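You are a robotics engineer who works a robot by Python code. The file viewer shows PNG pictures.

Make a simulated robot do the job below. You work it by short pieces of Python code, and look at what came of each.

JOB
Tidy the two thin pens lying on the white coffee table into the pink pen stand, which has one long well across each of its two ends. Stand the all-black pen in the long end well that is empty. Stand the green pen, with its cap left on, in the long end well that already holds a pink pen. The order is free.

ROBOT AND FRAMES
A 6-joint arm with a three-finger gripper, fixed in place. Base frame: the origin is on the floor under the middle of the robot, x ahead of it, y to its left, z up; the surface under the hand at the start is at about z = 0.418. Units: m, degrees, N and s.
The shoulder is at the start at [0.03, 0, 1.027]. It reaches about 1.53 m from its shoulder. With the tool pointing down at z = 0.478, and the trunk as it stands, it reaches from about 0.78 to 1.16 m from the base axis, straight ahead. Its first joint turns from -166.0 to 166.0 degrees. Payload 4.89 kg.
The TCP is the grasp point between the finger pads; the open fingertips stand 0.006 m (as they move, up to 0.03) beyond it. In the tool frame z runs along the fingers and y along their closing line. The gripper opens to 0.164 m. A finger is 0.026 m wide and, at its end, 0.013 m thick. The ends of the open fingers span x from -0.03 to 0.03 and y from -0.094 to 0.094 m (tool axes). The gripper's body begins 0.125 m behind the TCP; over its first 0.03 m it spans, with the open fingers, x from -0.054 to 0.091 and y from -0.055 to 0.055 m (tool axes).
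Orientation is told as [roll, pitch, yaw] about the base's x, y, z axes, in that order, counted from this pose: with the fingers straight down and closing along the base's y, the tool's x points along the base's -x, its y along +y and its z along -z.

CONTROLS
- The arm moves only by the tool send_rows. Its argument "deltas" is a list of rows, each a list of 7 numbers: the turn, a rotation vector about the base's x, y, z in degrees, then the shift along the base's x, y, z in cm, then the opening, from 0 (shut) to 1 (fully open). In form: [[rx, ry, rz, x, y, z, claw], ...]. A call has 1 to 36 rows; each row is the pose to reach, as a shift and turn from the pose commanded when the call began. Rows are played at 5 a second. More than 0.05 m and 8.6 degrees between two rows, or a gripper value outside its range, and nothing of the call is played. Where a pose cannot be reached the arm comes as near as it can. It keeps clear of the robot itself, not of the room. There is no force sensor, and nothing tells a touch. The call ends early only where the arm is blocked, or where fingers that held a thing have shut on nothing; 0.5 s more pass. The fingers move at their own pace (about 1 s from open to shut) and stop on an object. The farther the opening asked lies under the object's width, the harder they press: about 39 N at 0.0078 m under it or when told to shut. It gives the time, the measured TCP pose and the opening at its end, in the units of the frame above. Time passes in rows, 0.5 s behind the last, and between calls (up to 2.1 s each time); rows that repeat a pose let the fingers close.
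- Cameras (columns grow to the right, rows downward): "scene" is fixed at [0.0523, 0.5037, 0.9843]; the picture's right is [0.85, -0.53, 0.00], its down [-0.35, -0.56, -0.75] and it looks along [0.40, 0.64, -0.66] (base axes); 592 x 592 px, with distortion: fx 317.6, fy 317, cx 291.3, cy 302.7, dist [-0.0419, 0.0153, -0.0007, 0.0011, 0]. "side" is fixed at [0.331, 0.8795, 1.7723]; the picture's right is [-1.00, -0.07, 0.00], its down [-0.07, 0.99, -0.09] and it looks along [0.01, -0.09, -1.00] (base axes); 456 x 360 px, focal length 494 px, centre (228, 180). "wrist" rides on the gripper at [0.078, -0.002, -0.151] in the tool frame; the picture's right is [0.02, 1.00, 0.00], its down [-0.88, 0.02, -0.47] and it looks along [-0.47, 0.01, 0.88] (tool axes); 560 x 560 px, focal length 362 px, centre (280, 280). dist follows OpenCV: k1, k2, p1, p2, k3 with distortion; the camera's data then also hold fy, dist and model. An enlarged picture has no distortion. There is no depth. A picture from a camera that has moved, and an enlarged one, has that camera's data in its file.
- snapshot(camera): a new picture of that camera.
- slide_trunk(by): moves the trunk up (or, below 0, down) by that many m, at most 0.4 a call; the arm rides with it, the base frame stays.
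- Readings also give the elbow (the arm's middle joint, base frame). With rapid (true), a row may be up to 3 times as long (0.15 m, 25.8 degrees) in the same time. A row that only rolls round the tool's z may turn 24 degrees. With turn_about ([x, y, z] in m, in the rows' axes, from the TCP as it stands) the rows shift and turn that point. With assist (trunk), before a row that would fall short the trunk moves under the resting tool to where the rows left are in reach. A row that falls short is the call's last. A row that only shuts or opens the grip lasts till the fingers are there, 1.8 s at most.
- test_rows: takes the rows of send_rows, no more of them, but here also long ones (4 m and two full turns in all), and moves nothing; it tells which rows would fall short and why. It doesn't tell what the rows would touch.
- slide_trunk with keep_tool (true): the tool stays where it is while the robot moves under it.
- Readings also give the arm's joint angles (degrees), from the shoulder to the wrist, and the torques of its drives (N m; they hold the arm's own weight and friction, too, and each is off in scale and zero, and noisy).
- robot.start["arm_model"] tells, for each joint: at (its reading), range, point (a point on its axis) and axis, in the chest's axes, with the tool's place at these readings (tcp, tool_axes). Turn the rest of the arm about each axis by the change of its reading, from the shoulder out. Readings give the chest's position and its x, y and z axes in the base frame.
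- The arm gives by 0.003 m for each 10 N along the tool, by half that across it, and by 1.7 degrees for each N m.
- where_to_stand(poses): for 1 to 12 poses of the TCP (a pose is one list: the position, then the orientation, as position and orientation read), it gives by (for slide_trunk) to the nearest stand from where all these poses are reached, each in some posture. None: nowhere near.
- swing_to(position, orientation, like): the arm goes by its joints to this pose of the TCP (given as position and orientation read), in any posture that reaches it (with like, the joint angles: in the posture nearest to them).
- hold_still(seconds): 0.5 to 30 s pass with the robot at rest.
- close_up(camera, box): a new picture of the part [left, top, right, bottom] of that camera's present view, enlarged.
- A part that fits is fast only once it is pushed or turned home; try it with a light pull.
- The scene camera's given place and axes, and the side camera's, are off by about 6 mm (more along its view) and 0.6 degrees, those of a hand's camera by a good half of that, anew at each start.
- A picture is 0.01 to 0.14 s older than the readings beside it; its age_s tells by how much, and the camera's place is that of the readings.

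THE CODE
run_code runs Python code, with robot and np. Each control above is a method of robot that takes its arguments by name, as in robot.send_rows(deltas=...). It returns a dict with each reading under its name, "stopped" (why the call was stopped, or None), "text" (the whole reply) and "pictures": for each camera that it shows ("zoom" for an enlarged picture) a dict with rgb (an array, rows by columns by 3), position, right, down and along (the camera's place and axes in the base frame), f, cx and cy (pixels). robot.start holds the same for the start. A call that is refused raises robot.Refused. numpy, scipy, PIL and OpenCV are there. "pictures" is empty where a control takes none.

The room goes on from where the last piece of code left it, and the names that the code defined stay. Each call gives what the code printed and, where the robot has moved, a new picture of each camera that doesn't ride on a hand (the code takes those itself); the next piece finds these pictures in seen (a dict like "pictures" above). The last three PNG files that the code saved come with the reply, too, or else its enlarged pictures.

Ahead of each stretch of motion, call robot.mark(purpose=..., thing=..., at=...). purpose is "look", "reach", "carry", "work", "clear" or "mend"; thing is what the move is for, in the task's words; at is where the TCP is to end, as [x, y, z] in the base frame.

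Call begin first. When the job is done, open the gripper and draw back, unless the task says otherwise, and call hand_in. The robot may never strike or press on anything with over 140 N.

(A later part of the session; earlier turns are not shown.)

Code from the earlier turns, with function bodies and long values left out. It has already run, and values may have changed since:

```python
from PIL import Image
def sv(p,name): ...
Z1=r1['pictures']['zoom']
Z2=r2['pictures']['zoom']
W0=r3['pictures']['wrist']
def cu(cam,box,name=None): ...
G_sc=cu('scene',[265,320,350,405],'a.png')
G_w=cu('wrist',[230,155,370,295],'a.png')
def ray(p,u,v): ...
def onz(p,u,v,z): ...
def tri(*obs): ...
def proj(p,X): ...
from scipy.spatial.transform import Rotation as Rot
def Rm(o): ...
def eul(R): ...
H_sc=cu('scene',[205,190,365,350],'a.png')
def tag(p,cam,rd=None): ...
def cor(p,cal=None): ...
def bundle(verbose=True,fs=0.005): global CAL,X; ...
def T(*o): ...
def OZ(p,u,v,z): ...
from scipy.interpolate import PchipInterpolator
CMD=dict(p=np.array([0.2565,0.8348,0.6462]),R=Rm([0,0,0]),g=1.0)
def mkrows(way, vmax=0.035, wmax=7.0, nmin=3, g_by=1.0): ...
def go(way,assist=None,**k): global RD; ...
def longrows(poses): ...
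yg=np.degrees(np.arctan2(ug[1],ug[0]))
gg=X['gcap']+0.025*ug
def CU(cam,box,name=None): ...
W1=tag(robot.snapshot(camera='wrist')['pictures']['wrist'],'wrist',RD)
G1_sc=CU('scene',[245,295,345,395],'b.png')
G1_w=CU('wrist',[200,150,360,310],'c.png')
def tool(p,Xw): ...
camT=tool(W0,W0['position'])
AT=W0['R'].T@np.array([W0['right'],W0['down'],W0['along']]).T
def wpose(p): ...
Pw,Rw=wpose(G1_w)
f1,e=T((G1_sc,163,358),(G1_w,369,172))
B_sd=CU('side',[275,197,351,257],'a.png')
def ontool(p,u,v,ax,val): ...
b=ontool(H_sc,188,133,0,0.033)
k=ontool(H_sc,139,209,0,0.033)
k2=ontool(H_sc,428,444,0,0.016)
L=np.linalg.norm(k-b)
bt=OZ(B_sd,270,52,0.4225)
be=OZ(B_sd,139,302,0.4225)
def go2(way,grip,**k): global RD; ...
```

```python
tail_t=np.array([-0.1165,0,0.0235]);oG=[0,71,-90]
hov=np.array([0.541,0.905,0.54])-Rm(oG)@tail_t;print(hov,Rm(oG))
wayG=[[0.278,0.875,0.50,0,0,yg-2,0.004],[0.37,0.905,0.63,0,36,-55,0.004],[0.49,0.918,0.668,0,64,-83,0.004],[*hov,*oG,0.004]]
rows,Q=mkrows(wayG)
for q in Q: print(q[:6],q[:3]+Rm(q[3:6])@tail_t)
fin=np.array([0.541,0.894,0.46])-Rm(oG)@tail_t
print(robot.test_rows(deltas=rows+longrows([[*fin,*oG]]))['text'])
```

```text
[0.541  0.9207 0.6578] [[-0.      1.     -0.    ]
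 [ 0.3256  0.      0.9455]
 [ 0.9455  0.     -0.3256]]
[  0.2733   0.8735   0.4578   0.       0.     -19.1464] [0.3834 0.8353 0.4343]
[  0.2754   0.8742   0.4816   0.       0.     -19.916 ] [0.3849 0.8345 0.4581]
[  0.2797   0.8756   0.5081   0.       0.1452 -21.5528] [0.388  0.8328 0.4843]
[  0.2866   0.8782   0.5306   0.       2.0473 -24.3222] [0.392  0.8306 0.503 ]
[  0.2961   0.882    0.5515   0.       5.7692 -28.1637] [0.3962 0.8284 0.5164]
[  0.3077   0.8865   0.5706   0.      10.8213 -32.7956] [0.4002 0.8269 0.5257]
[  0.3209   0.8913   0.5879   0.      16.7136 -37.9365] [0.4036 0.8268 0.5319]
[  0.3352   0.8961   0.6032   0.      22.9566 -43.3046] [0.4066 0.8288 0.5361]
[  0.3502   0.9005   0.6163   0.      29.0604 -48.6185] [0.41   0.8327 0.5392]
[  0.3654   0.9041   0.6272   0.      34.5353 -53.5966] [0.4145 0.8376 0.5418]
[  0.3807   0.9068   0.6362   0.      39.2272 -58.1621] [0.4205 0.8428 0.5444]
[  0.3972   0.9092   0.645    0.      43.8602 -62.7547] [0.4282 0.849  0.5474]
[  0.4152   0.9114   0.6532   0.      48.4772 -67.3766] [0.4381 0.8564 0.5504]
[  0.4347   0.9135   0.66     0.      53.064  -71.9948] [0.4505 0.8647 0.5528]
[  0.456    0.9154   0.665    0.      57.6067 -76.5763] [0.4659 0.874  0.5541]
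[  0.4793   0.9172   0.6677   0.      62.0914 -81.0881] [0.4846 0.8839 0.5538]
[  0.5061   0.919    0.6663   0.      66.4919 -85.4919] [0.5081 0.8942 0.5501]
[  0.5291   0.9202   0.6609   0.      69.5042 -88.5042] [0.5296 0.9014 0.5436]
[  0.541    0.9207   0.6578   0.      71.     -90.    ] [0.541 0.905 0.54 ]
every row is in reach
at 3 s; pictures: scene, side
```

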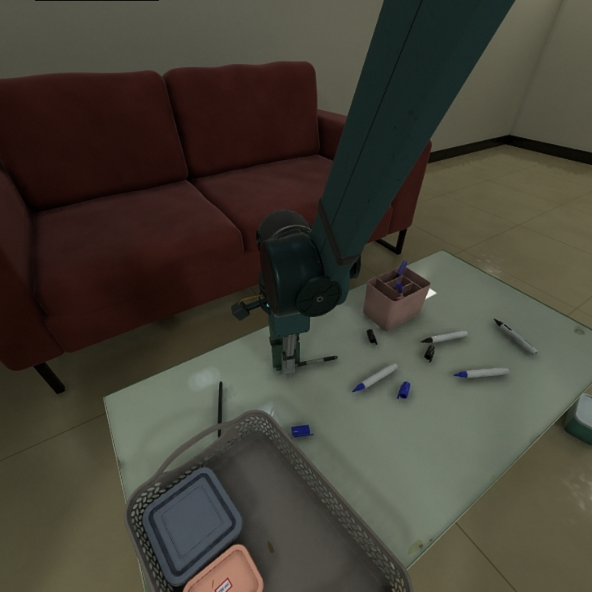

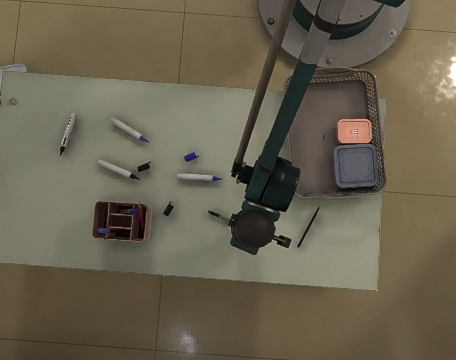

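```python
robot.mark(purpose='carry',thing='green pen',at=[float(v) for v in fin])
go(wayG)
W2=tag(robot.snapshot(camera='wrist')['pictures']['wrist'],'wrist',RD);sv(W2,'a.png')
G3_sc=CU('scene',[335,195,455,315],'b.png')
G3_sd=CU('side',[85,190,165,253],'c.png')
```

```text
19 rows; None
time: 7.6
position: [0.5418, 0.9208, 0.6605]
orientation: [-0.1, 71.2, -90.2]
gripper_width: 0.0105
joint angles: [-51.3, 65.5, 0.0, 160.9, 61.4, 42.3, 112.0]
joint torques: [-2.01, -47.26, -4.39, -21.47, 2.11, -1.04, -0.69]
elbow: [0.3632, 0.4224, 1.2734]
joints allow a turn about the tool's z of: [60.0, -280.0]
trunk travel left (down, up): [-0.074, 0.316]
chest position: [0.0009, -0.0008, 1.0258]
chest axes: [[1.0, 0.0, 0.0], [0.0, 1.0, 0.0], [0.0, 0.0, 1.0]]
at 8 s; pictures: scene, side, a.png, b.png, c.png
```

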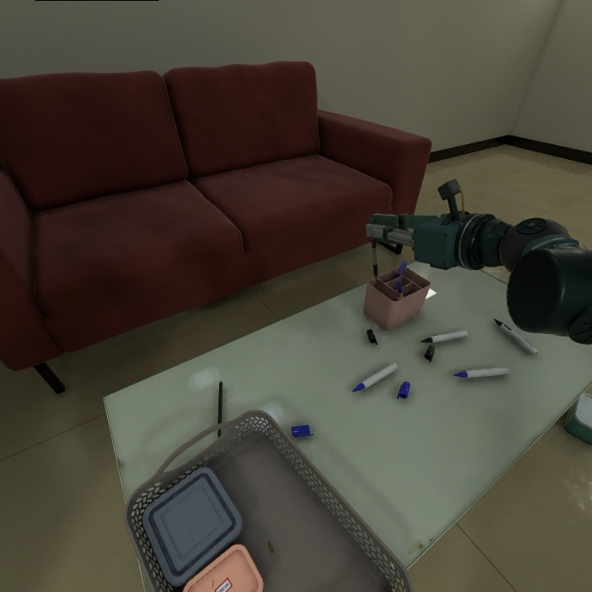

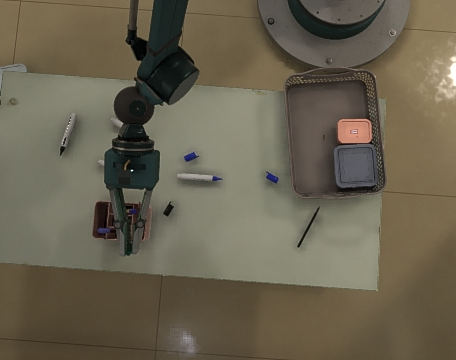

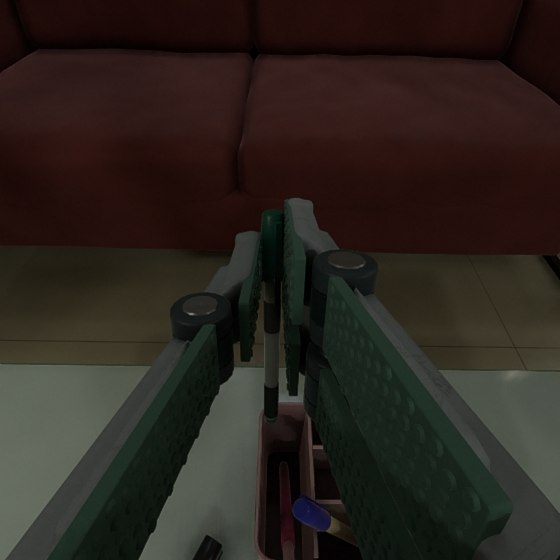

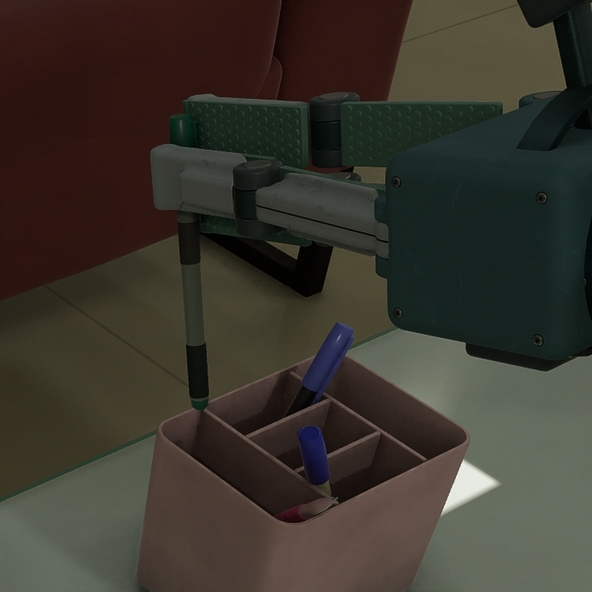

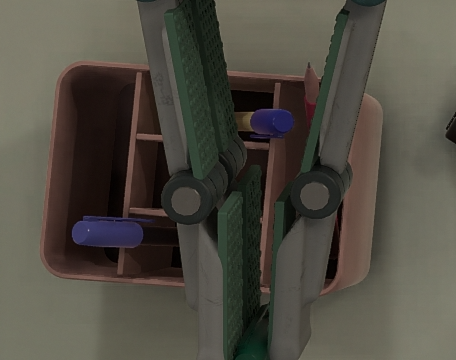

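```python
def bright(p,name,g=0.55): Image.fromarray((255*(np.asarray(p['rgb'])/255.)**g).astype(np.uint8)).save(name)
G3_w=CU('wrist',[205,395,370,560]);bright(G3_w,'a.png')
Pw,Rw=wpose(G3_w);print(Pw,eul(Rw))
t,e=T((W2,271,422),(G3_sc,200,407));print('tail',t,e,Rw.T@(t-Pw))
for q in ([0.532,0.91,0.518],[0.532,0.85,0.518],X['div1 +y'],X['blue1 top'],[0.5515,0.912,0.426],[0.541,0.894,0.46],[0.541,0.894,0.421],t): print(q,proj(cor(G3_w),q))
```

```text
[0.5412 0.9197 0.6585] [  0.0672  71.283  -90.0726]
tail [0.5408 0.9053 0.5398] [0.8, 0.8] [-0.1171 -0.0004  0.0244]
[0.532, 0.91, 0.518] [180.7363 106.2302]
[0.532, 0.85, 0.518] [165.6083 449.452 ]
[0.5666 0.9239 0.5169] [342.315   45.9232]
[0.556  0.8535 0.552 ] [311.8177 384.415 ]
[0.5515, 0.912, 0.426] [262.92   233.9865]
[0.541, 0.894, 0.46] [221.9532 270.9412]
[0.541, 0.894, 0.421] [221.8735 314.7588]
[0.5408 0.9053 0.5398] [222.4898  87.7037]
at 8 s; pictures: a.png
```

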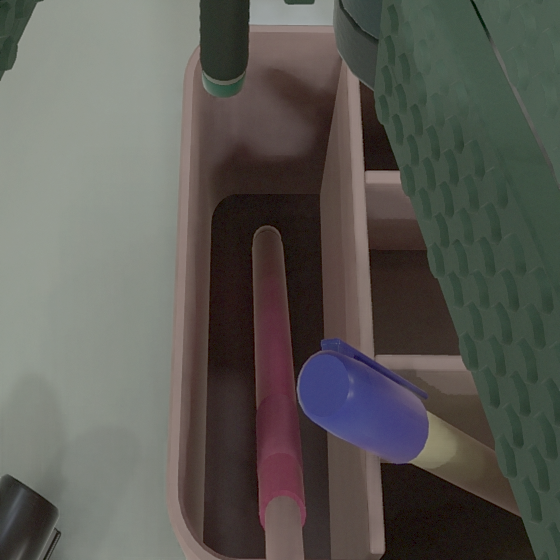

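```python
fin=CMD['p']+np.array([0.5425,0.894,0.459])-t;print(fin)
robot.mark(purpose='carry',thing='green pen',at=[float(v) for v in fin])
go([[*fin,*oG,0.004]],vmax=0.018)
G4_w=CU('wrist',[190,330,370,510]);bright(G4_w,'a.png')
G4_sc=CU('scene',[345,225,455,335]);bright(G4_sc,'b.png',0.7)
```

```text
[0.5427 0.9094 0.577 ]
7 rows; None
time: 9.3
position: [0.5444, 0.9096, 0.577]
orientation: [0.0, 71.1, -90.1]
gripper_width: 0.0105
joint angles: [-50.8, 72.9, 0.0, 164.7, 61.7, 42.7, 111.5]
joint torques: [-1.68, -47.13, -1.92, -20.55, 2.12, -1.42, -1.15]
elbow: [0.3861, 0.437, 1.2023]
joints allow a turn about the tool's z of: [60.0, -280.0]
trunk travel left (down, up): [-0.074, 0.316]
chest position: [0.0009, -0.0008, 1.0258]
chest axes: [[1.0, 0.0, 0.0], [0.0, 1.0, 0.0], [0.0, 0.0, 1.0]]
at 9 s; pictures: scene, side, a.png, b.png
```

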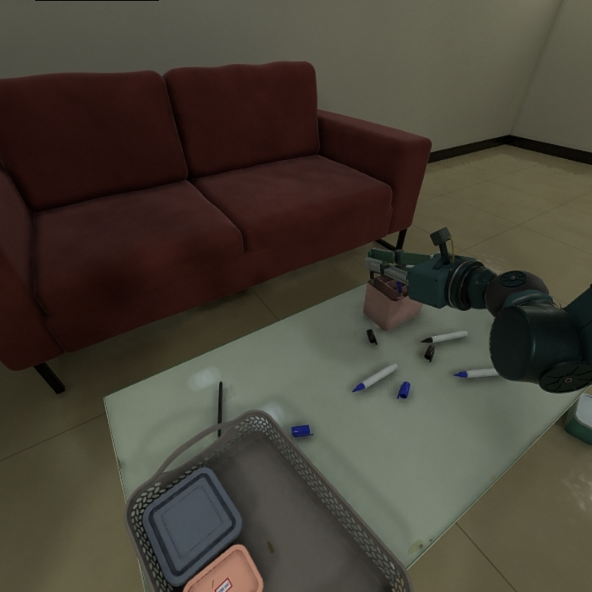

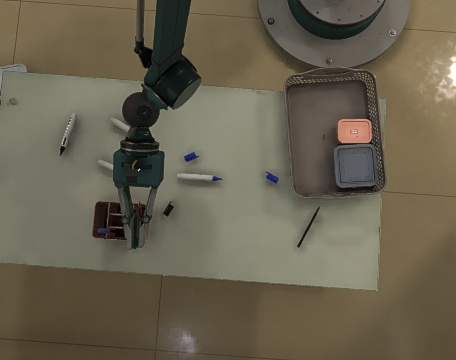

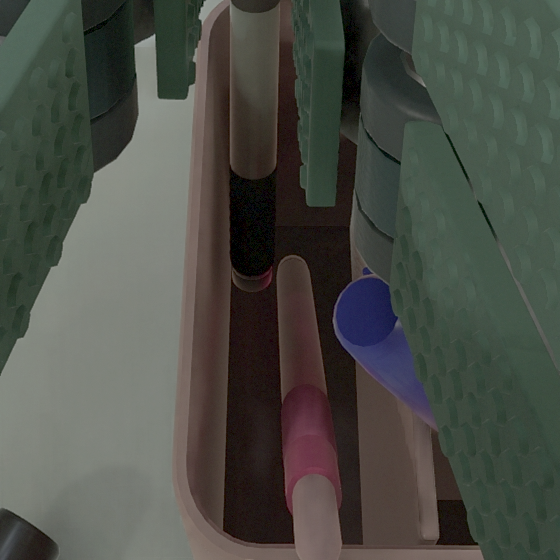

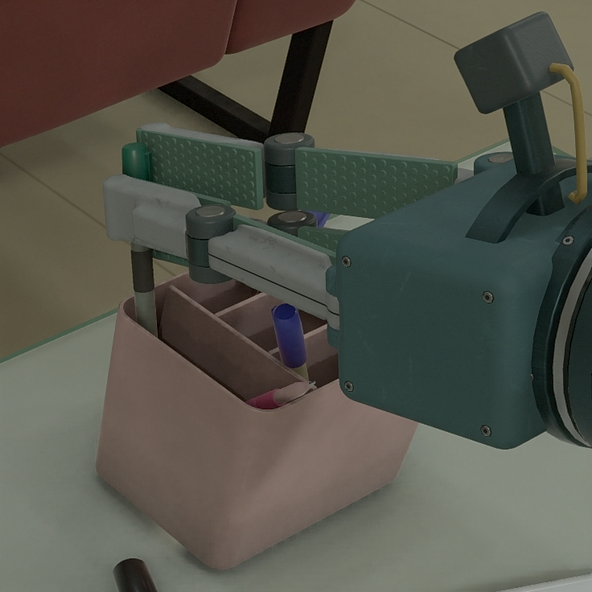

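```python
up=CMD['p']+np.array([0,-0.02,0.05])
robot.mark(purpose='clear',thing='green pen',at=[float(v) for v in up])
def release(to,w):
    global RD
    CMD['g']=w/0.164
    rows,Q=mkrows([[*to,*CMD['e'],w]])
    RD=robot.send_rows(deltas=[[0,0,0,0,0,0,w/0.164]]+rows)
    CMD['p']=Q[-1][:3].copy();print(RD['stopped'],RD['text'])
release(up,0.026)
G5_sc=CU('scene',[345,240,445,340]);bright(G5_sc,'a.png',0.7)
G5_w=CU('wrist',[180,340,400,560]);bright(G5_w,'b.png')
```

```text
None time: 11.1
position: [0.5429, 0.8896, 0.6276]
orientation: [0.1, 71.0, -90.0]
gripper_width: 0.0258
joint angles: [-49.9, 67.7, 0.0, 164.4, 61.7, 43.6, 111.3]
joint torques: [-3.28, -46.03, -2.15, -19.37, 1.85, -1.73, -0.74]
elbow: [0.3846, 0.4182, 1.2535]
joints allow a turn about the tool's z of: [60.0, -280.0]
trunk travel left (down, up): [-0.074, 0.316]
chest position: [0.0009, -0.0008, 1.0258]
chest axes: [[1.0, 0.0, 0.0], [0.0, 1.0, 0.0], [0.0, 0.0, 1.0]]
at 11 s; pictures: scene, side, a.png, b.png
```

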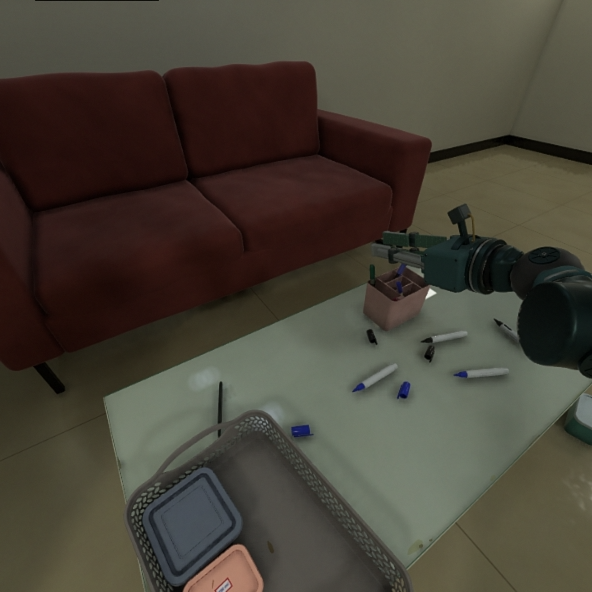

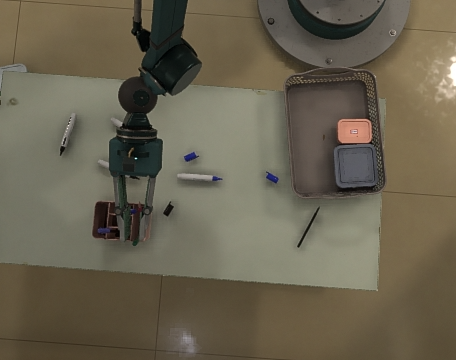

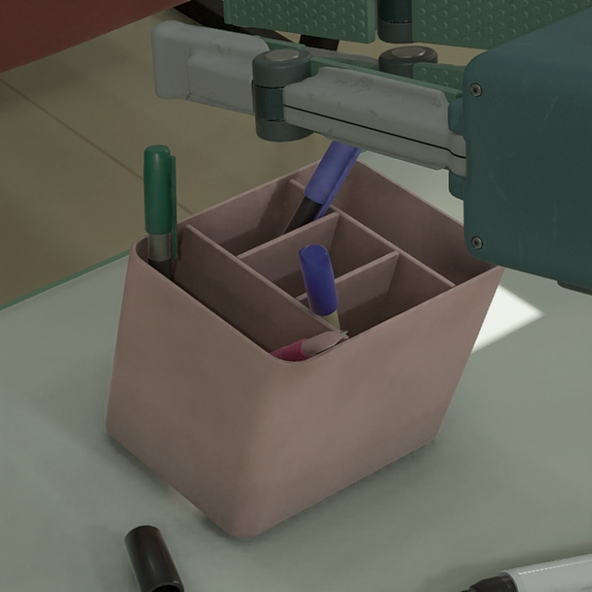

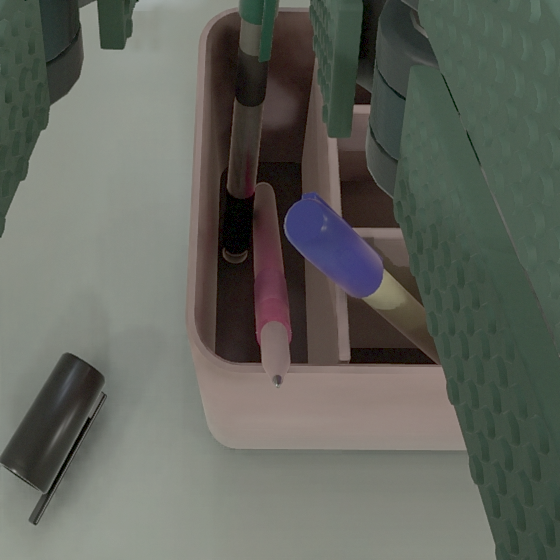

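```python
def mkrowsS(way,oend,vmax=0.035,wmax=7.5):
    # way: [x,y,z,fraction of the shortest turn,opening]
    rv=Rot.from_matrix(Rm(oend)@CMD['R'].T).as_rotvec(degrees=True);A=np.linalg.norm(rv)
    W=np.array([[*CMD['p'],0,CMD['g']*0.164]]+way,float)
    d=[max(np.linalg.norm(b[:3]-a[:3])/vmax,abs(b[3]-a[3])*A/wmax) for a,b in zip(W,W[1:])]
    s=np.r_[0,np.cumsum(d)];f=PchipInterpolator(s,W);n=int(np.ceil(s[-1]))+2
    while True:
        v=np.ones(n);v[0]=v[-1]=0.35;v[1]=v[-2]=0.7
        Q=f(np.cumsum(v)/v.sum()*s[-1]);D=np.diff(np.vstack([W[0],Q]),axis=0)
        if np.linalg.norm(D[:,:3],axis=1).max()<0.048 and abs(D[:,3]).max()*A<8.4: break
        n+=1
    rows=[[float(t) for t in [*(rv*q[3]),*((q[:3]-CMD['p'])*100),q[4]/0.164]] for q in Q]
    return rows,[(q[:3],Rot.from_rotvec(rv*q[3],degrees=True).as_matrix()@CMD['R']) for q in Q]
def goS(way,oend,**k):
    global RD
    rows,Q=mkrowsS(way,oend,**k);RD=robot.send_rows(deltas=rows)
    CMD.update(p=Q[-1][0].copy(),R=Rm(oend),e=list(oend),g=rows[-1][6]);print(len(rows),'rows;',RD['stopped']);print(RD['text'])
ub=(be-bt);Lb=np.linalg.norm(ub);ub/=Lb;yb=np.degrees(np.arctan2(ub[1],ub[0]));gb=be-0.018*ub;print(gb,yb)
wayB=[[0.42,0.885,0.635,0.3,0.026],[0.15,0.895,0.55,0.9,0.024],[gb[0],gb[1],0.476,1,0.024]]
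rows,Q=mkrowsS(wayB,[0,0,yb])
for p,R in Q[::2]: print(p,eul(R).round(0),'wrist',p-0.297*R[:,2],'cam',p+R@[0.1,0,-0.15])
print(len(rows),robot.test_rows(deltas=rows)['text'])
```

```text
[0.1257 0.8978 0.4225] 65.78874649115397
[0.5364 0.889  0.6282] [  4.  71. -84.] wrist [0.544  0.6089 0.7265] cam [0.5366 0.7806 0.7722]
[0.5055 0.8873 0.6324] [ 22.  67. -58.] wrist [0.5486 0.6144 0.7413] cam [0.5063 0.7828 0.7793]
[0.4686 0.8858 0.6345] [ 32.  60. -36.] wrist [0.549  0.6293 0.7609] cam [0.4685 0.786  0.7847]
[0.4307 0.885  0.635 ] [ 37.  51. -21.] wrist [0.5414 0.6527 0.7832] cam [0.4284 0.7899 0.7881]
[0.3906 0.8852 0.634 ] [37. 43. -9.] wrist [0.5225 0.683  0.8069] cam [0.3848 0.7941 0.7894]
[0.3466 0.886  0.6291] [36. 34.  2.] wrist [0.4894 0.7183 0.8283] cam [0.3362 0.7982 0.7862]
[0.3008 0.8874 0.6203] [32. 26. 12.] wrist [0.4432 0.7562 0.8455] cam [0.2851 0.8018 0.7783]
[0.2556 0.8891 0.6077] [28. 19. 23.] wrist [0.3864 0.7938 0.8567] cam [0.2341 0.8048 0.7656]
[0.2133 0.8911 0.5912] [22. 12. 33.] wrist [0.3222 0.8288 0.8604] cam [0.1861 0.8067 0.7482]
[0.1763 0.8932 0.5709] [15.  7. 43.] wrist [0.2546 0.8588 0.8553] cam [0.1437 0.8075 0.7262]
[0.1469 0.8953 0.5461] [ 8.  3. 54.] wrist [0.1883 0.8819 0.8399] cam [0.1097 0.8073 0.6989]
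[0.129  0.8974 0.4891] [ 1.  0. 64.] wrist [0.1362 0.8957 0.7861] cam [0.0885 0.8068 0.6397]
24 every row is in reach
at 11 s; pictures: scene, side
```

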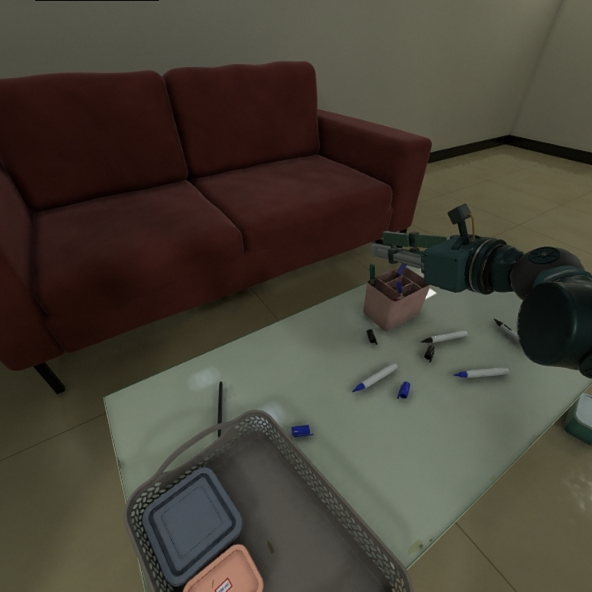

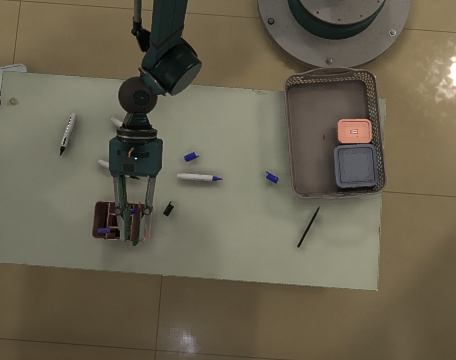

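```python
robot.mark(purpose='reach',thing='all-black pen',at=[float(gb[0]),float(gb[1]),0.4447])
goS(wayB,[0,0,yb])
B1_w=CU('wrist',[110,0,450,340]);bright(B1_w,'a.png',0.7)
B1_sc=CU('scene',[170,340,280,450]);bright(B1_sc,'b.png',0.7)
S1_sd=CU('side',[82,188,162,252]);bright(S1_sd,'c.png',0.7)
Pw,Rw=wpose(B1_w);print(Pw,eul(Rw));print(proj(cor(B1_w),be),proj(cor(B1_w),bt))
```

```text
24 rows; None
time: 16.4
position: [0.1262, 0.8974, 0.4774]
orientation: [0.0, 0.3, 65.8]
gripper_width: 0.0258
joint angles: [-83.8, 67.1, 0.0, 151.9, 0.1, 90.3, 18.1]
joint torques: [-3.06, -49.05, -4.23, -22.52, 1.02, -0.96, -0.83]
elbow: [0.089, 0.5418, 1.2581]
joints allow a turn about the tool's z of: [150.0, -190.0]
trunk travel left (down, up): [-0.074, 0.316]
chest position: [0.0008, -0.0007, 1.0259]
chest axes: [[1.0, 0.0001, 0.0], [-0.0001, 1.0, -0.0001], [0.0, 0.0001, 1.0]]
[0.1258 0.8989 0.4763] [ 0.1032  0.3199 65.7862]
[268.1617 436.1569] [273.4578  -0.8555]
at 16 s; pictures: scene, side, a.png, b.png, c.png
```

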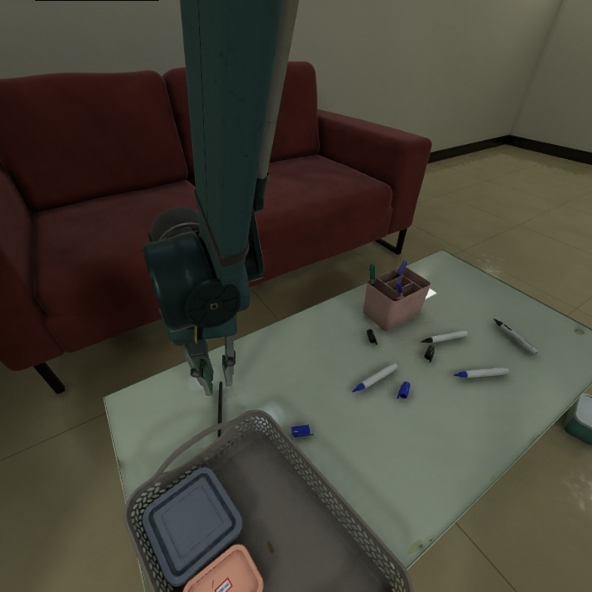

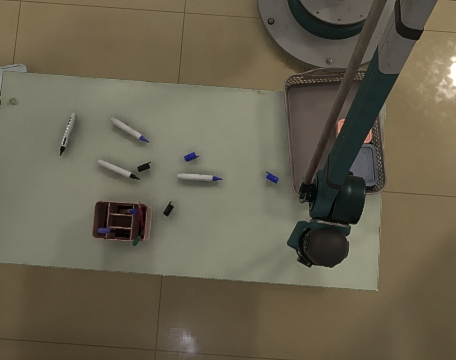

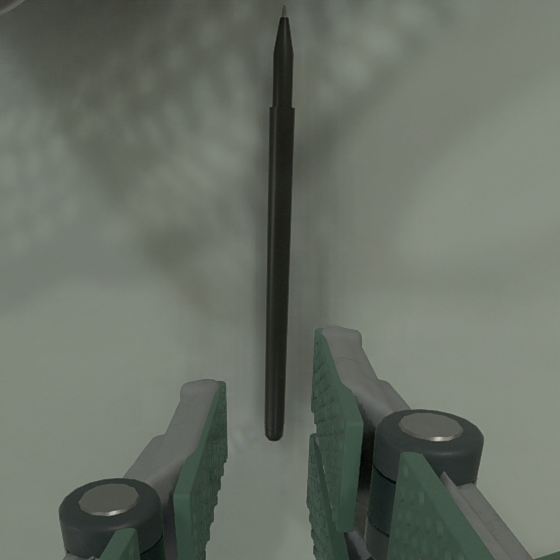

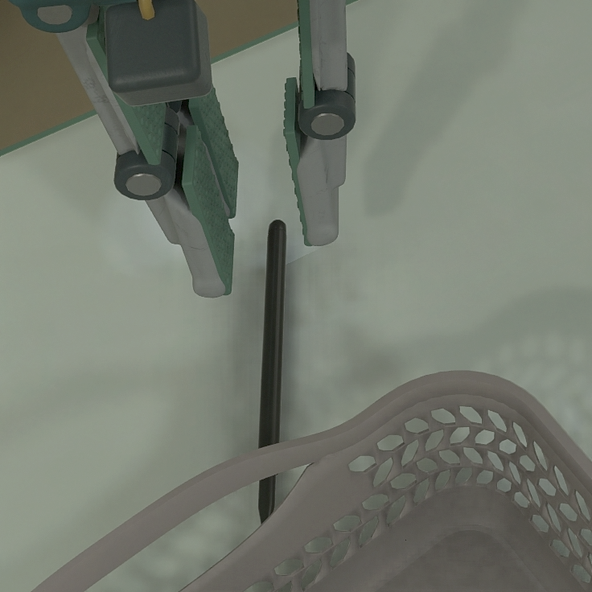

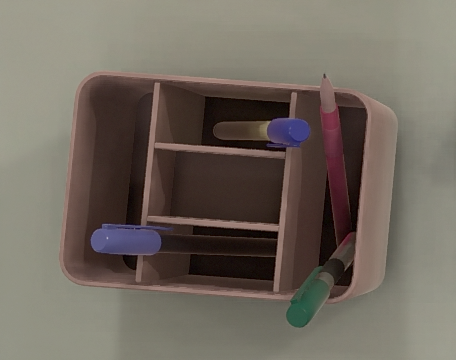

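```python
a=Rw.T@(OZ(B1_w,273.7,438,0.4217)-Pw);b=Rw.T@(OZ(B1_w,284.5,5,0.4217)-Pw);print(a,b)
y0=a[1]+(b[1]-a[1])*(0-a[0])/(b[0]-a[0]);dy=np.degrees(np.arctan2(b[1]-a[1],b[0]-a[0]))
gb2=gb+CMD['R'][:,1]*y0;yb2=yb-dy;print(gb2,yb2)
robot.mark(purpose='reach',thing='all-black pen',at=[float(gb2[0]),float(gb2[1]),0.4448])
go2([[gb2[0],gb2[1],0.4448,0,0,yb2,0.017]],0.001)
B2_w=CU('wrist',[110,0,450,340]);bright(B2_w,'a.png',0.7)
B2_sc=CU('scene',[185,355,260,430]);bright(B2_sc,'b.png',0.7)
```

```text
[-0.0184  0.0015  0.0545] [0.1092 0.0024 0.0552]
[0.1242 0.8985 0.4225] 65.38245579987114
4 rows; None
time: 17.7
position: [0.1257, 0.8982, 0.4457]
orientation: [0.0, 0.2, 65.2]
gripper_width: 0.0074
joint angles: [-84.0, 69.9, 0.0, 153.1, 0.0, 90.1, 18.8]
joint torques: [-0.51, -49.8, -4.15, -22.35, 0.41, -0.64, -0.63]
elbow: [0.0869, 0.551, 1.2305]
joints allow a turn about the tool's z of: [150.0, -190.0]
trunk travel left (down, up): [-0.074, 0.316]
chest position: [0.0009, -0.0008, 1.0258]
chest axes: [[1.0, 0.0, 0.0], [0.0, 1.0, 0.0], [0.0, 0.0, 1.0]]
at 18 s; pictures: scene, side, a.png, b.png
```

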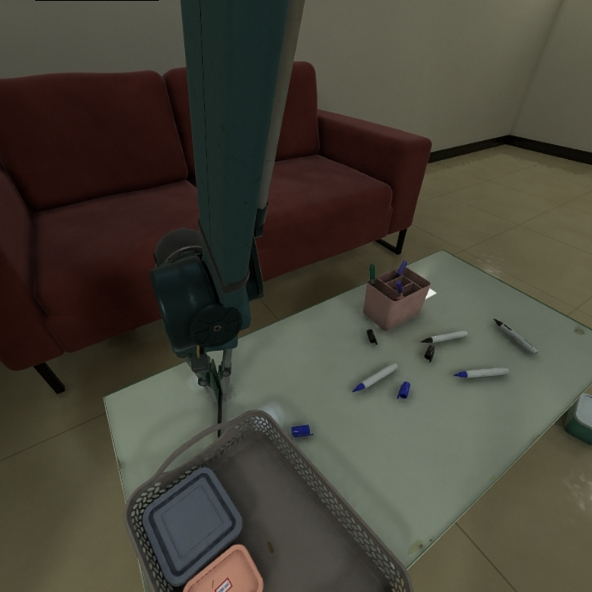

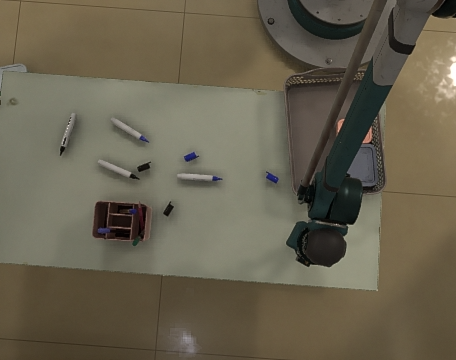

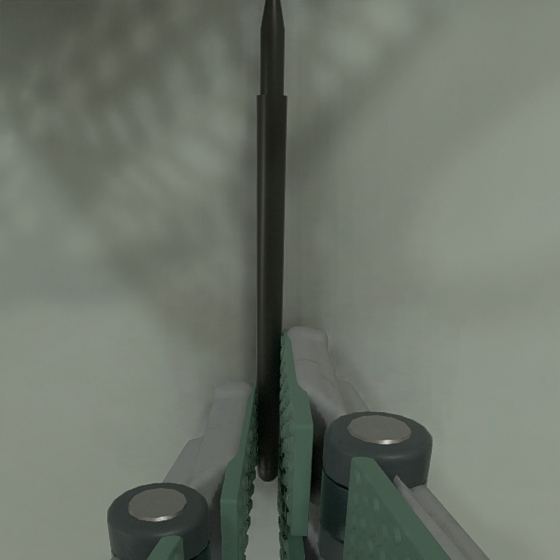

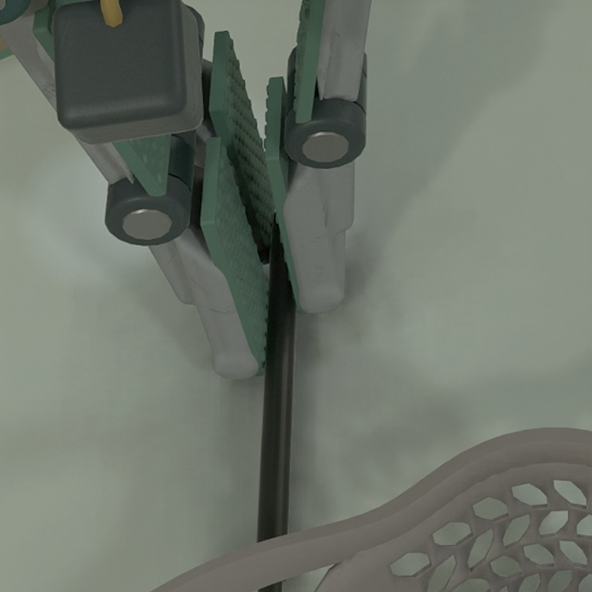

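```python
tip_t=np.array([0.1095,0,0.024]);oB=[0,-80,90]
hovB=np.array([0.646,0.868,0.543])-Rm(oB)@tip_t;finB=np.array([0.646,0.867,0.445])-Rm(oB)@tip_t;print(hovB,finB)
wayC=[[0.135,0.9,0.53,0.0,0.001],[0.32,0.888,0.655,0.45,0.001],[0.57,0.868,0.697,0.96,0.001],[*hovB,1,0.001]]
rows,Q=mkrowsS(wayC,oB)
for p,R in Q: print(p,'tip',p+R@tip_t,'cam',p+R@[0.1,0,-0.15])
print(len(rows),robot.test_rows(deltas=rows+longrows([[*finB,*oB],[*(finB+[0,-0.02,0.12]),*oB]]))['text'])
```

```text
[0.646  0.8634 0.655 ] [0.646  0.8624 0.557 ]
[0.1245 0.8989 0.458 ] tip [0.0789 0.7994 0.434 ] cam [0.0829 0.808  0.608 ]
[0.1266 0.8995 0.4839] tip [0.081  0.8    0.4599] cam [0.0849 0.8086 0.6339]
[0.1319 0.9    0.517 ] tip [0.0863 0.8004 0.493 ] cam [0.0903 0.809  0.667 ]
[0.1402 0.8999 0.5433] tip [0.0948 0.8004 0.5185] cam [0.0985 0.8077 0.6925]
[0.1581 0.8989 0.5677] tip [0.1144 0.8003 0.5372] cam [0.116  0.7987 0.7114]
[0.1843 0.8973 0.5904] tip [0.1435 0.8009 0.5504] cam [0.142  0.7837 0.7238]
[0.2162 0.8952 0.611 ] tip [0.1793 0.8028 0.5594] cam [0.1743 0.7661 0.7297]
[0.251  0.8928 0.629 ] tip [0.2186 0.8065 0.5653] cam [0.2106 0.7488 0.7295]
[0.2862 0.8904 0.6437] tip [0.2582 0.8115 0.5691] cam [0.2481 0.734  0.7248]
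[0.319  0.8881 0.6547] tip [0.2949 0.8169 0.5715] cam [0.2837 0.7229 0.7178]
[0.3505 0.8857 0.6634] tip [0.3301 0.8228 0.5729] cam [0.3184 0.7142 0.7087]
[0.3836 0.8831 0.6716] tip [0.3672 0.83   0.5742] cam [0.3557 0.7068 0.6969]
[0.4178 0.8802 0.6791] tip [0.4053 0.8381 0.5759] cam [0.3948 0.7014 0.6835]
[0.4525 0.8772 0.6856] tip [0.4436 0.8466 0.5782] cam [0.4349 0.6985 0.6697]
[0.4872 0.8743 0.6909] tip [0.4814 0.8545 0.5807] cam [0.4748 0.6978 0.6566]
[0.5213 0.8716 0.6947] tip [0.5179 0.861  0.5832] cam [0.5135 0.6983 0.6454]
[0.5542 0.8691 0.6967] tip [0.5524 0.8654 0.5847] cam [0.5499 0.6991 0.6369]
[0.5855 0.867  0.6945] tip [0.5846 0.8672 0.5824] cam [0.5832 0.6992 0.6286]
[0.6154 0.8651 0.6785] tip [0.6151 0.8683 0.5665] cam [0.6147 0.6991 0.6083]
[0.6359 0.8639 0.6629] tip [0.6358 0.8683 0.5509] cam [0.6357 0.6987 0.5909]
[0.646  0.8634 0.655 ] tip [0.646 0.868 0.543] cam [0.646  0.6983 0.5826]
21 every row is in reach
at 18 s; pictures: scene, side
```

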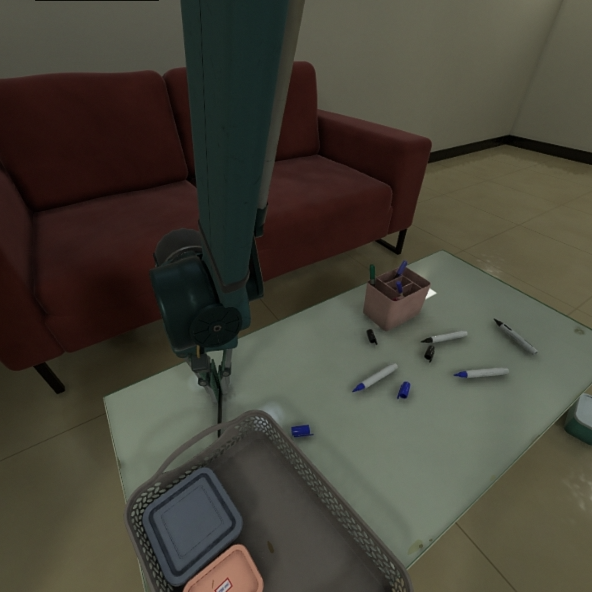

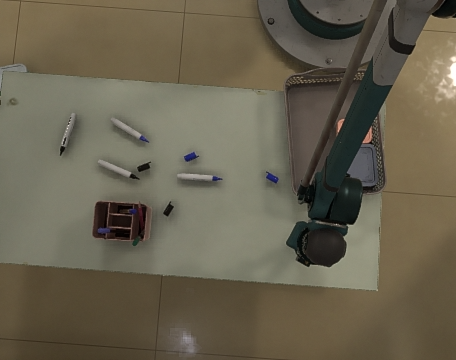

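```python
robot.mark(purpose='carry',thing='all-black pen',at=[float(v) for v in finB])
goS(wayC,oB)
W3=tag(robot.snapshot(camera='wrist')['pictures']['wrist'],'wrist',RD);bright(W3,'a.png',0.7)
B3_sc=CU('scene',[345,190,465,310]);bright(B3_sc,'b.png',0.6)
B3_sd=CU('side',[60,180,160,259]);bright(B3_sd,'c.png',0.7)
Pw,Rw=wpose(W3);print(Pw,eul(Rw),proj(cor(B3_sc),Pw+Rw@tip_t))
```

```text
21 rows; None
time: 22.4
position: [0.6478, 0.8641, 0.6551]
orientation: [-0.2, -80.0, 90.2]
gripper_width: 0.0074
joint angles: [-42.8, 70.7, 0.0, 160.6, 76.5, 48.0, -80.9]
joint torques: [-2.88, -50.19, -3.69, -21.29, 2.03, -0.77, -1.02]
elbow: [0.4422, 0.3811, 1.2229]
joints allow a turn about the tool's z of: [250.0, -90.0]
trunk travel left (down, up): [-0.074, 0.316]
chest position: [0.0009, -0.0008, 1.0258]
chest axes: [[1.0, -0.0001, 0.0], [0.0001, 1.0, 0.0], [0.0, 0.0, 1.0]]
[0.646  0.8641 0.6559] [ -0.5536 -79.9573  90.6887] [361.8069 395.2181]
at 22 s; pictures: scene, side, a.png, b.png, c.png
```

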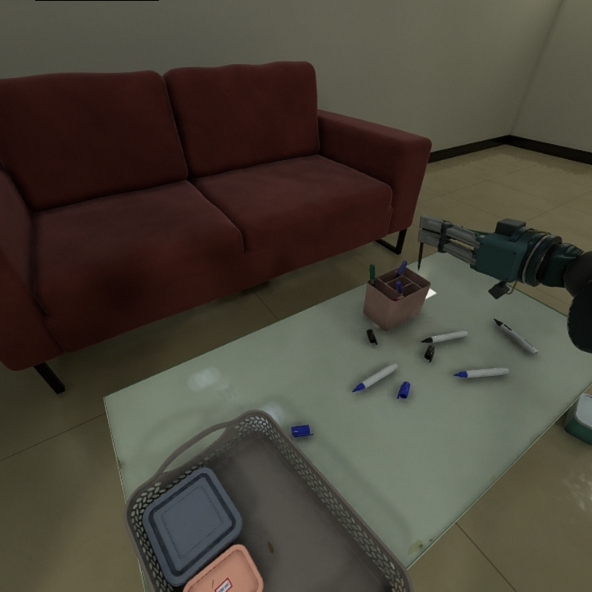

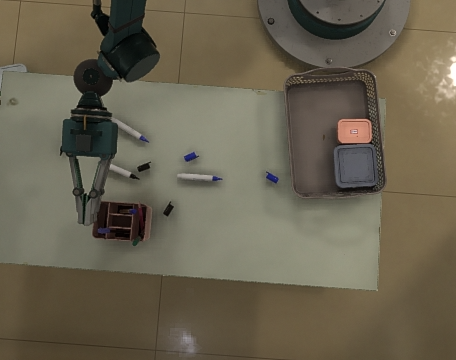

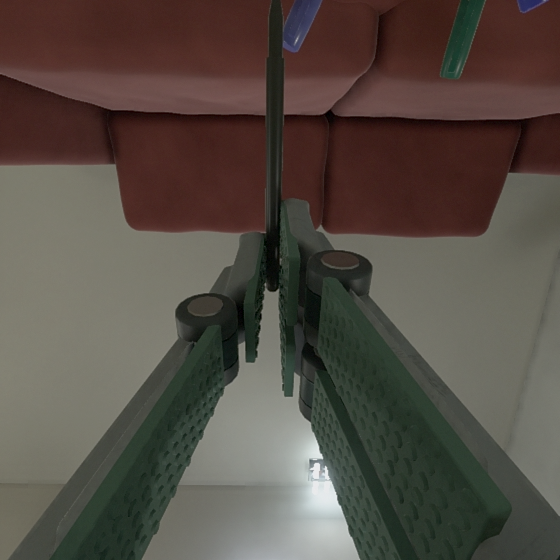

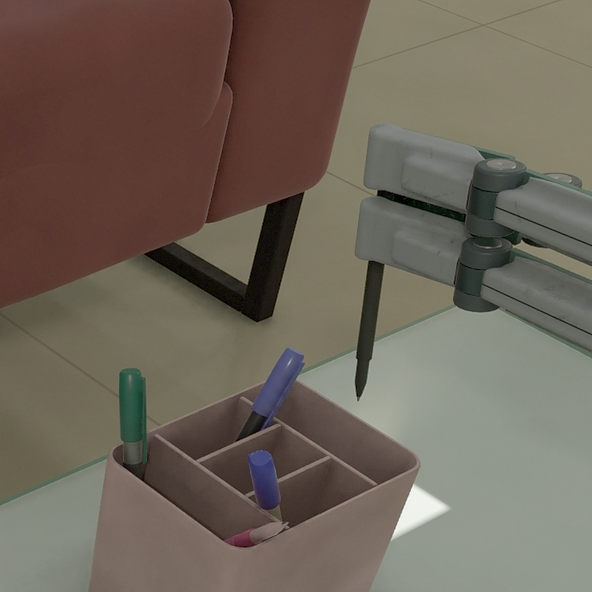

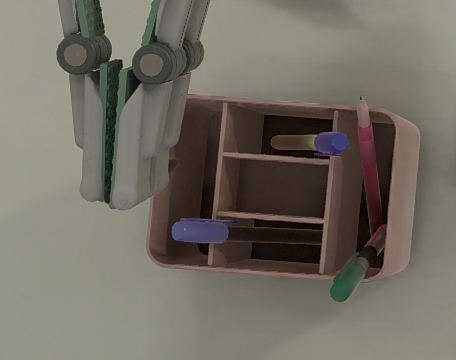

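```python
s_,e=T((W3,275.7,58),(B3_sc,364.5,358));print('step',s_,e,Rw.T@(s_-Pw))
o,d=ray(cor(B3_sc),359,402);print('tip',o+d*(s_[0]-o[0])/d[0])
for q in ([0.03,0.0167,0.026],[-0.03,0.0167,0.026],[-0.033,0.0187,-0.047]): print(q,Pw+Rw@q,proj(cor(B3_sc),Pw+Rw@q),proj(cor(B3_sd),Pw+Rw@q))
print('knuckle top',T((B3_sc,501,167),(B3_sd,151,64)))
print('blue2',proj(cor(W3),X['blue2 top']))
print('green top',T((B3_sc,130,372),(B3_sd,338,295),(W3,450,78)))
```

```text
step [0.6456 0.8728 0.5651] [1.2, 1.2] [0.0879 0.0006 0.0245]
tip [0.6456 0.8686 0.54  ]
[0.03, 0.0167, 0.026] [0.6293 0.8844 0.6218] [353.7848 252.0731] [165.3948 188.5968]
[-0.03, 0.0167, 0.026] [0.6292 0.8949 0.6809] [369.1589 124.6292] [131.1621 208.7043]
[-0.033, 0.0187, -0.047] [0.6273 0.8235 0.6966] [515.4549 154.5193] [141.2293  58.2107]
knuckle top (array([0.6239, 0.8257, 0.691 ]), [0.0, 0.0])
blue2 [291.7913  39.1859]
green top (array([0.5496, 0.934 , 0.5576]), [1.6, 0.4, 1.8])
at 22 s; pictures: none, as the robot has not moved
```

```python
finB=CMD['p']+np.array([0,-0.001,-0.094])
robot.mark(purpose='carry',thing='all-black pen',at=[float(v) for v in finB])
go([[*finB,*oB,0.001]],vmax=0.02)
B4_sc=CU('scene',[355,235,455,335]);bright(B4_sc,'a.png',0.6)
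B4_sd=CU('side',[72,185,162,256]);bright(B4_sd,'b.png',0.7)
```

```text
7 rows; None
time: 24.1
position: [0.6475, 0.8612, 0.5617]
orientation: [-0.2, -80.1, 90.2]
gripper_width: 0.0074
joint angles: [-42.8, 79.3, 0.0, 163.3, 76.6, 48.0, -81.0]
joint torques: [-4.87, -51.64, -4.59, -19.91, 2.43, -0.93, -0.94]
elbow: [0.4581, 0.3946, 1.1359]
joints allow a turn about the tool's z of: [250.0, -90.0]
trunk travel left (down, up): [-0.074, 0.316]
chest position: [0.001, -0.0007, 1.0258]
chest axes: [[1.0, 0.0, -0.0001], [0.0, 1.0, -0.0001], [0.0001, 0.0001, 1.0]]
at 24 s; pictures: scene, side, a.png, b.png
```

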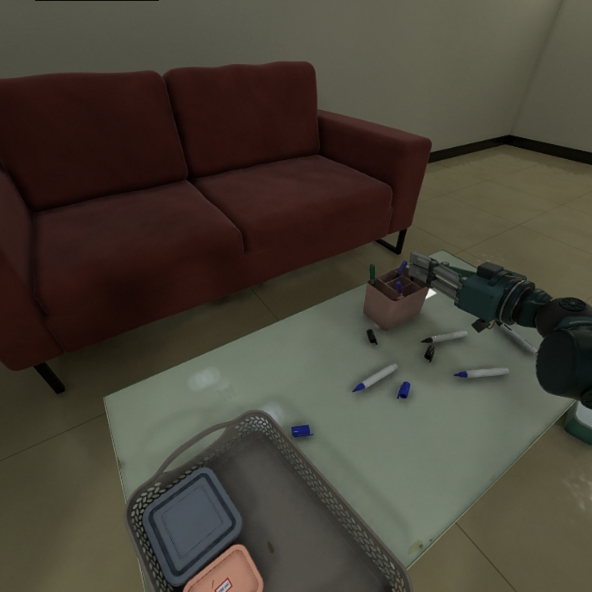

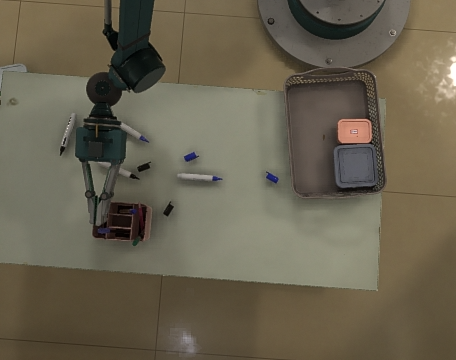

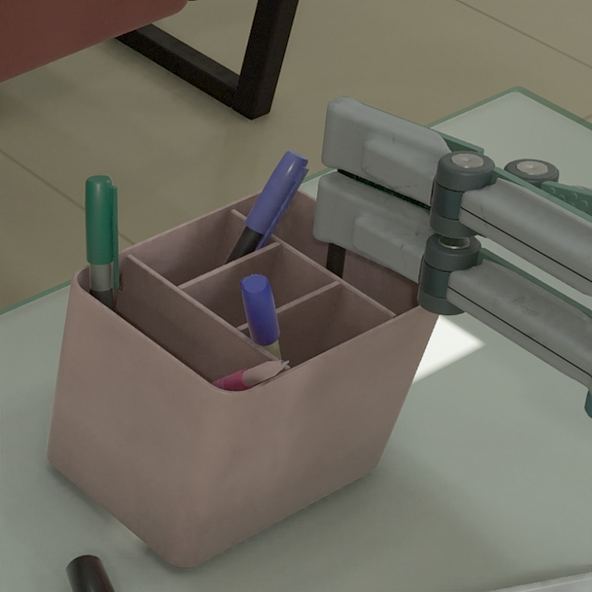

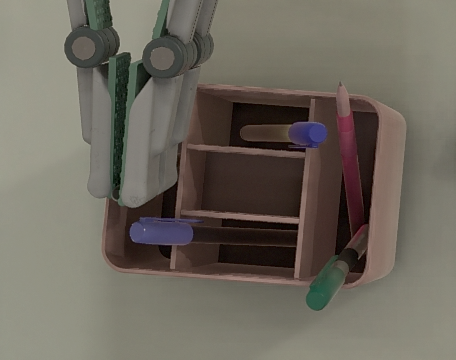

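```python
up=CMD['p']+np.array([0,-0.03,0.15])
robot.mark(purpose='clear',thing='all-black pen',at=[float(v) for v in up])
CMD['g']=0.024/0.164
rows,Q=mkrows([[*(CMD['p']+[0,-0.012,0.06]),*oB,0.03],[*up,*oB,0.12]])
RD=robot.send_rows(deltas=[[0,0,0,0,0,0,0.024/0.164]]+rows);CMD.update(p=up.copy(),g=0.12/0.164);print(RD['stopped'],RD['text'])
F_sc=CU('scene',[350,245,450,345]);bright(F_sc,'a.png',0.7)
F_sd=CU('side',[82,180,162,260]);bright(F_sd,'b.png',0.55)
```

```text
None time: 26.8
position: [0.6469, 0.8329, 0.7109]
orientation: [0.2, -79.9, 89.8]
gripper_width: 0.1196
joint angles: [-41.2, 64.7, 0.0, 160.4, 76.5, 49.5, -81.1]
joint torques: [-2.04, -47.23, -1.75, -21.8, 2.18, -1.25, -0.52]
elbow: [0.4319, 0.3522, 1.2798]
joints allow a turn about the tool's z of: [250.0, -90.0]
trunk travel left (down, up): [-0.074, 0.316]
chest position: [0.0009, -0.0008, 1.0258]
chest axes: [[1.0, 0.0, 0.0], [0.0, 1.0, 0.0], [0.0, 0.0, 1.0]]
at 27 s; pictures: scene, side, a.png, b.png
```

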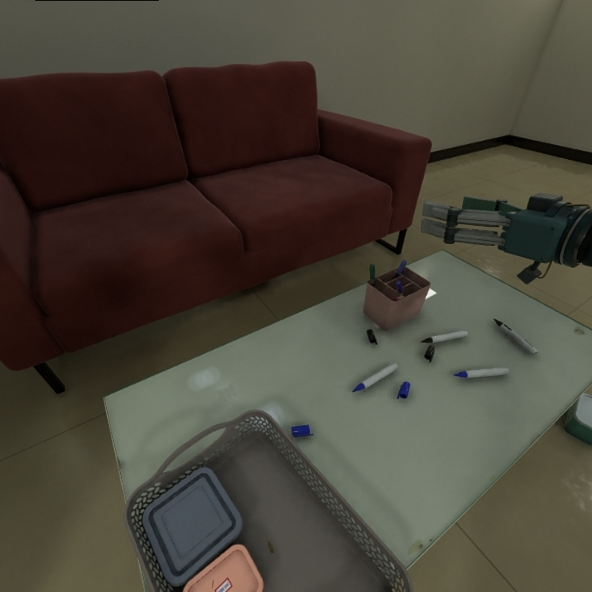

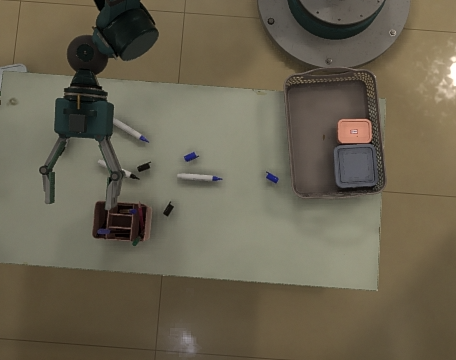

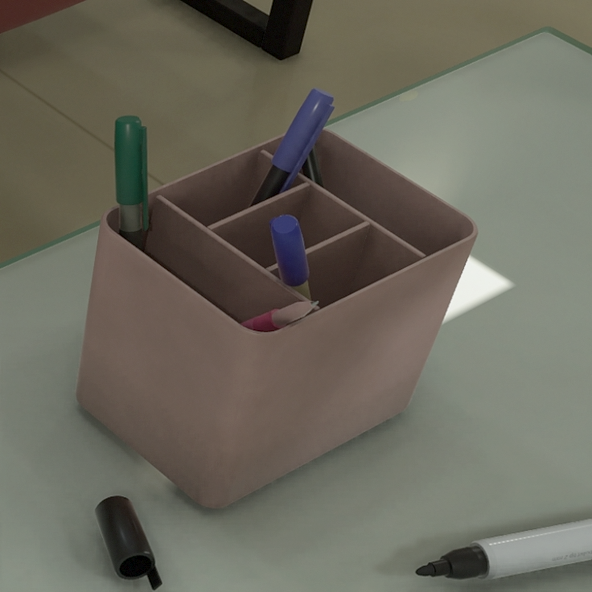

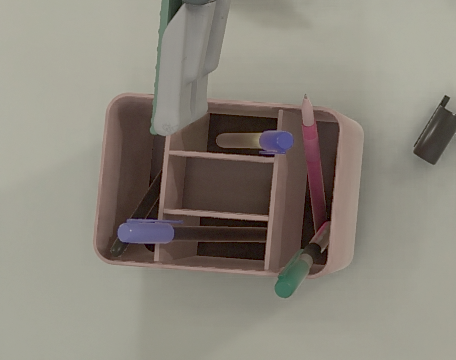

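```python
F2_sd=CU('side',[92,208,128,244]);bright(F2_sd,'a.png',0.5)
F2_sc=CU('scene',[388,256,420,288]);bright(F2_sc,'b.png',0.55)
print('blue2 now',T((F_sc,322,93),(F_sd,124,233)),'before',T((Z1,326,96),(Z2,124,228)))
def plane(p,a,b):
    o,d1=ray(cor(p),*a);_,d2=ray(cor(p),*b);n=np.cross(d1,d2);return o,n/np.linalg.norm(n)
o1,n1=plane(F_sc,(309,157),(318,185))
for uv in ((114,253),(160,180)):
    o,d=ray(cor(F_sd),*uv);print(o+d*((o1-o)@n1)/(d@n1))
print('green bottom',OZ(G5_w,235,260,0.423),'top',T((F_sc,128,119),(F_sd,284,291)))
```

```text
blue2 now (array([0.6388, 0.9096, 0.5509]), [0.2, 0.2]) before (array([0.639 , 0.9071, 0.5507]), [0.4, 0.4])
[0.6529 0.9219 0.5136]
[0.6379 0.8796 0.486 ]
green bottom [0.5433 0.8883 0.423 ] top (array([0.5488, 0.9335, 0.5568]), [0.4, 0.4])
at 27 s; pictures: a.png, b.png
```

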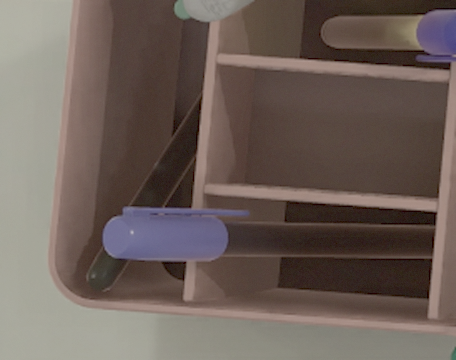

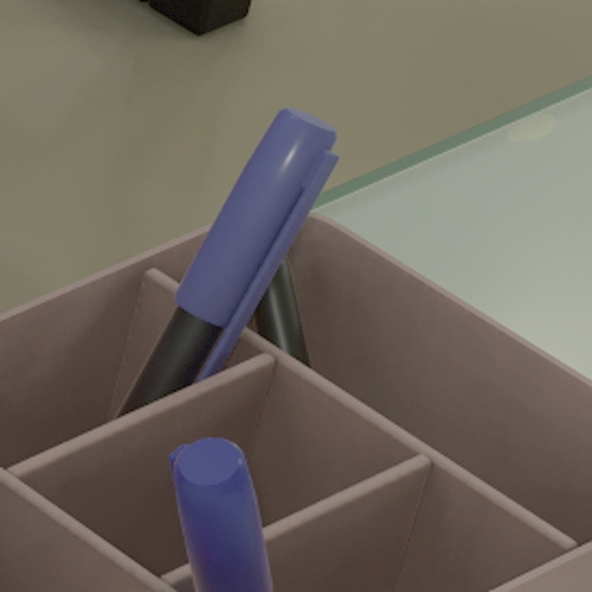

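Request:
hand_in()

```text
Handed in.
```

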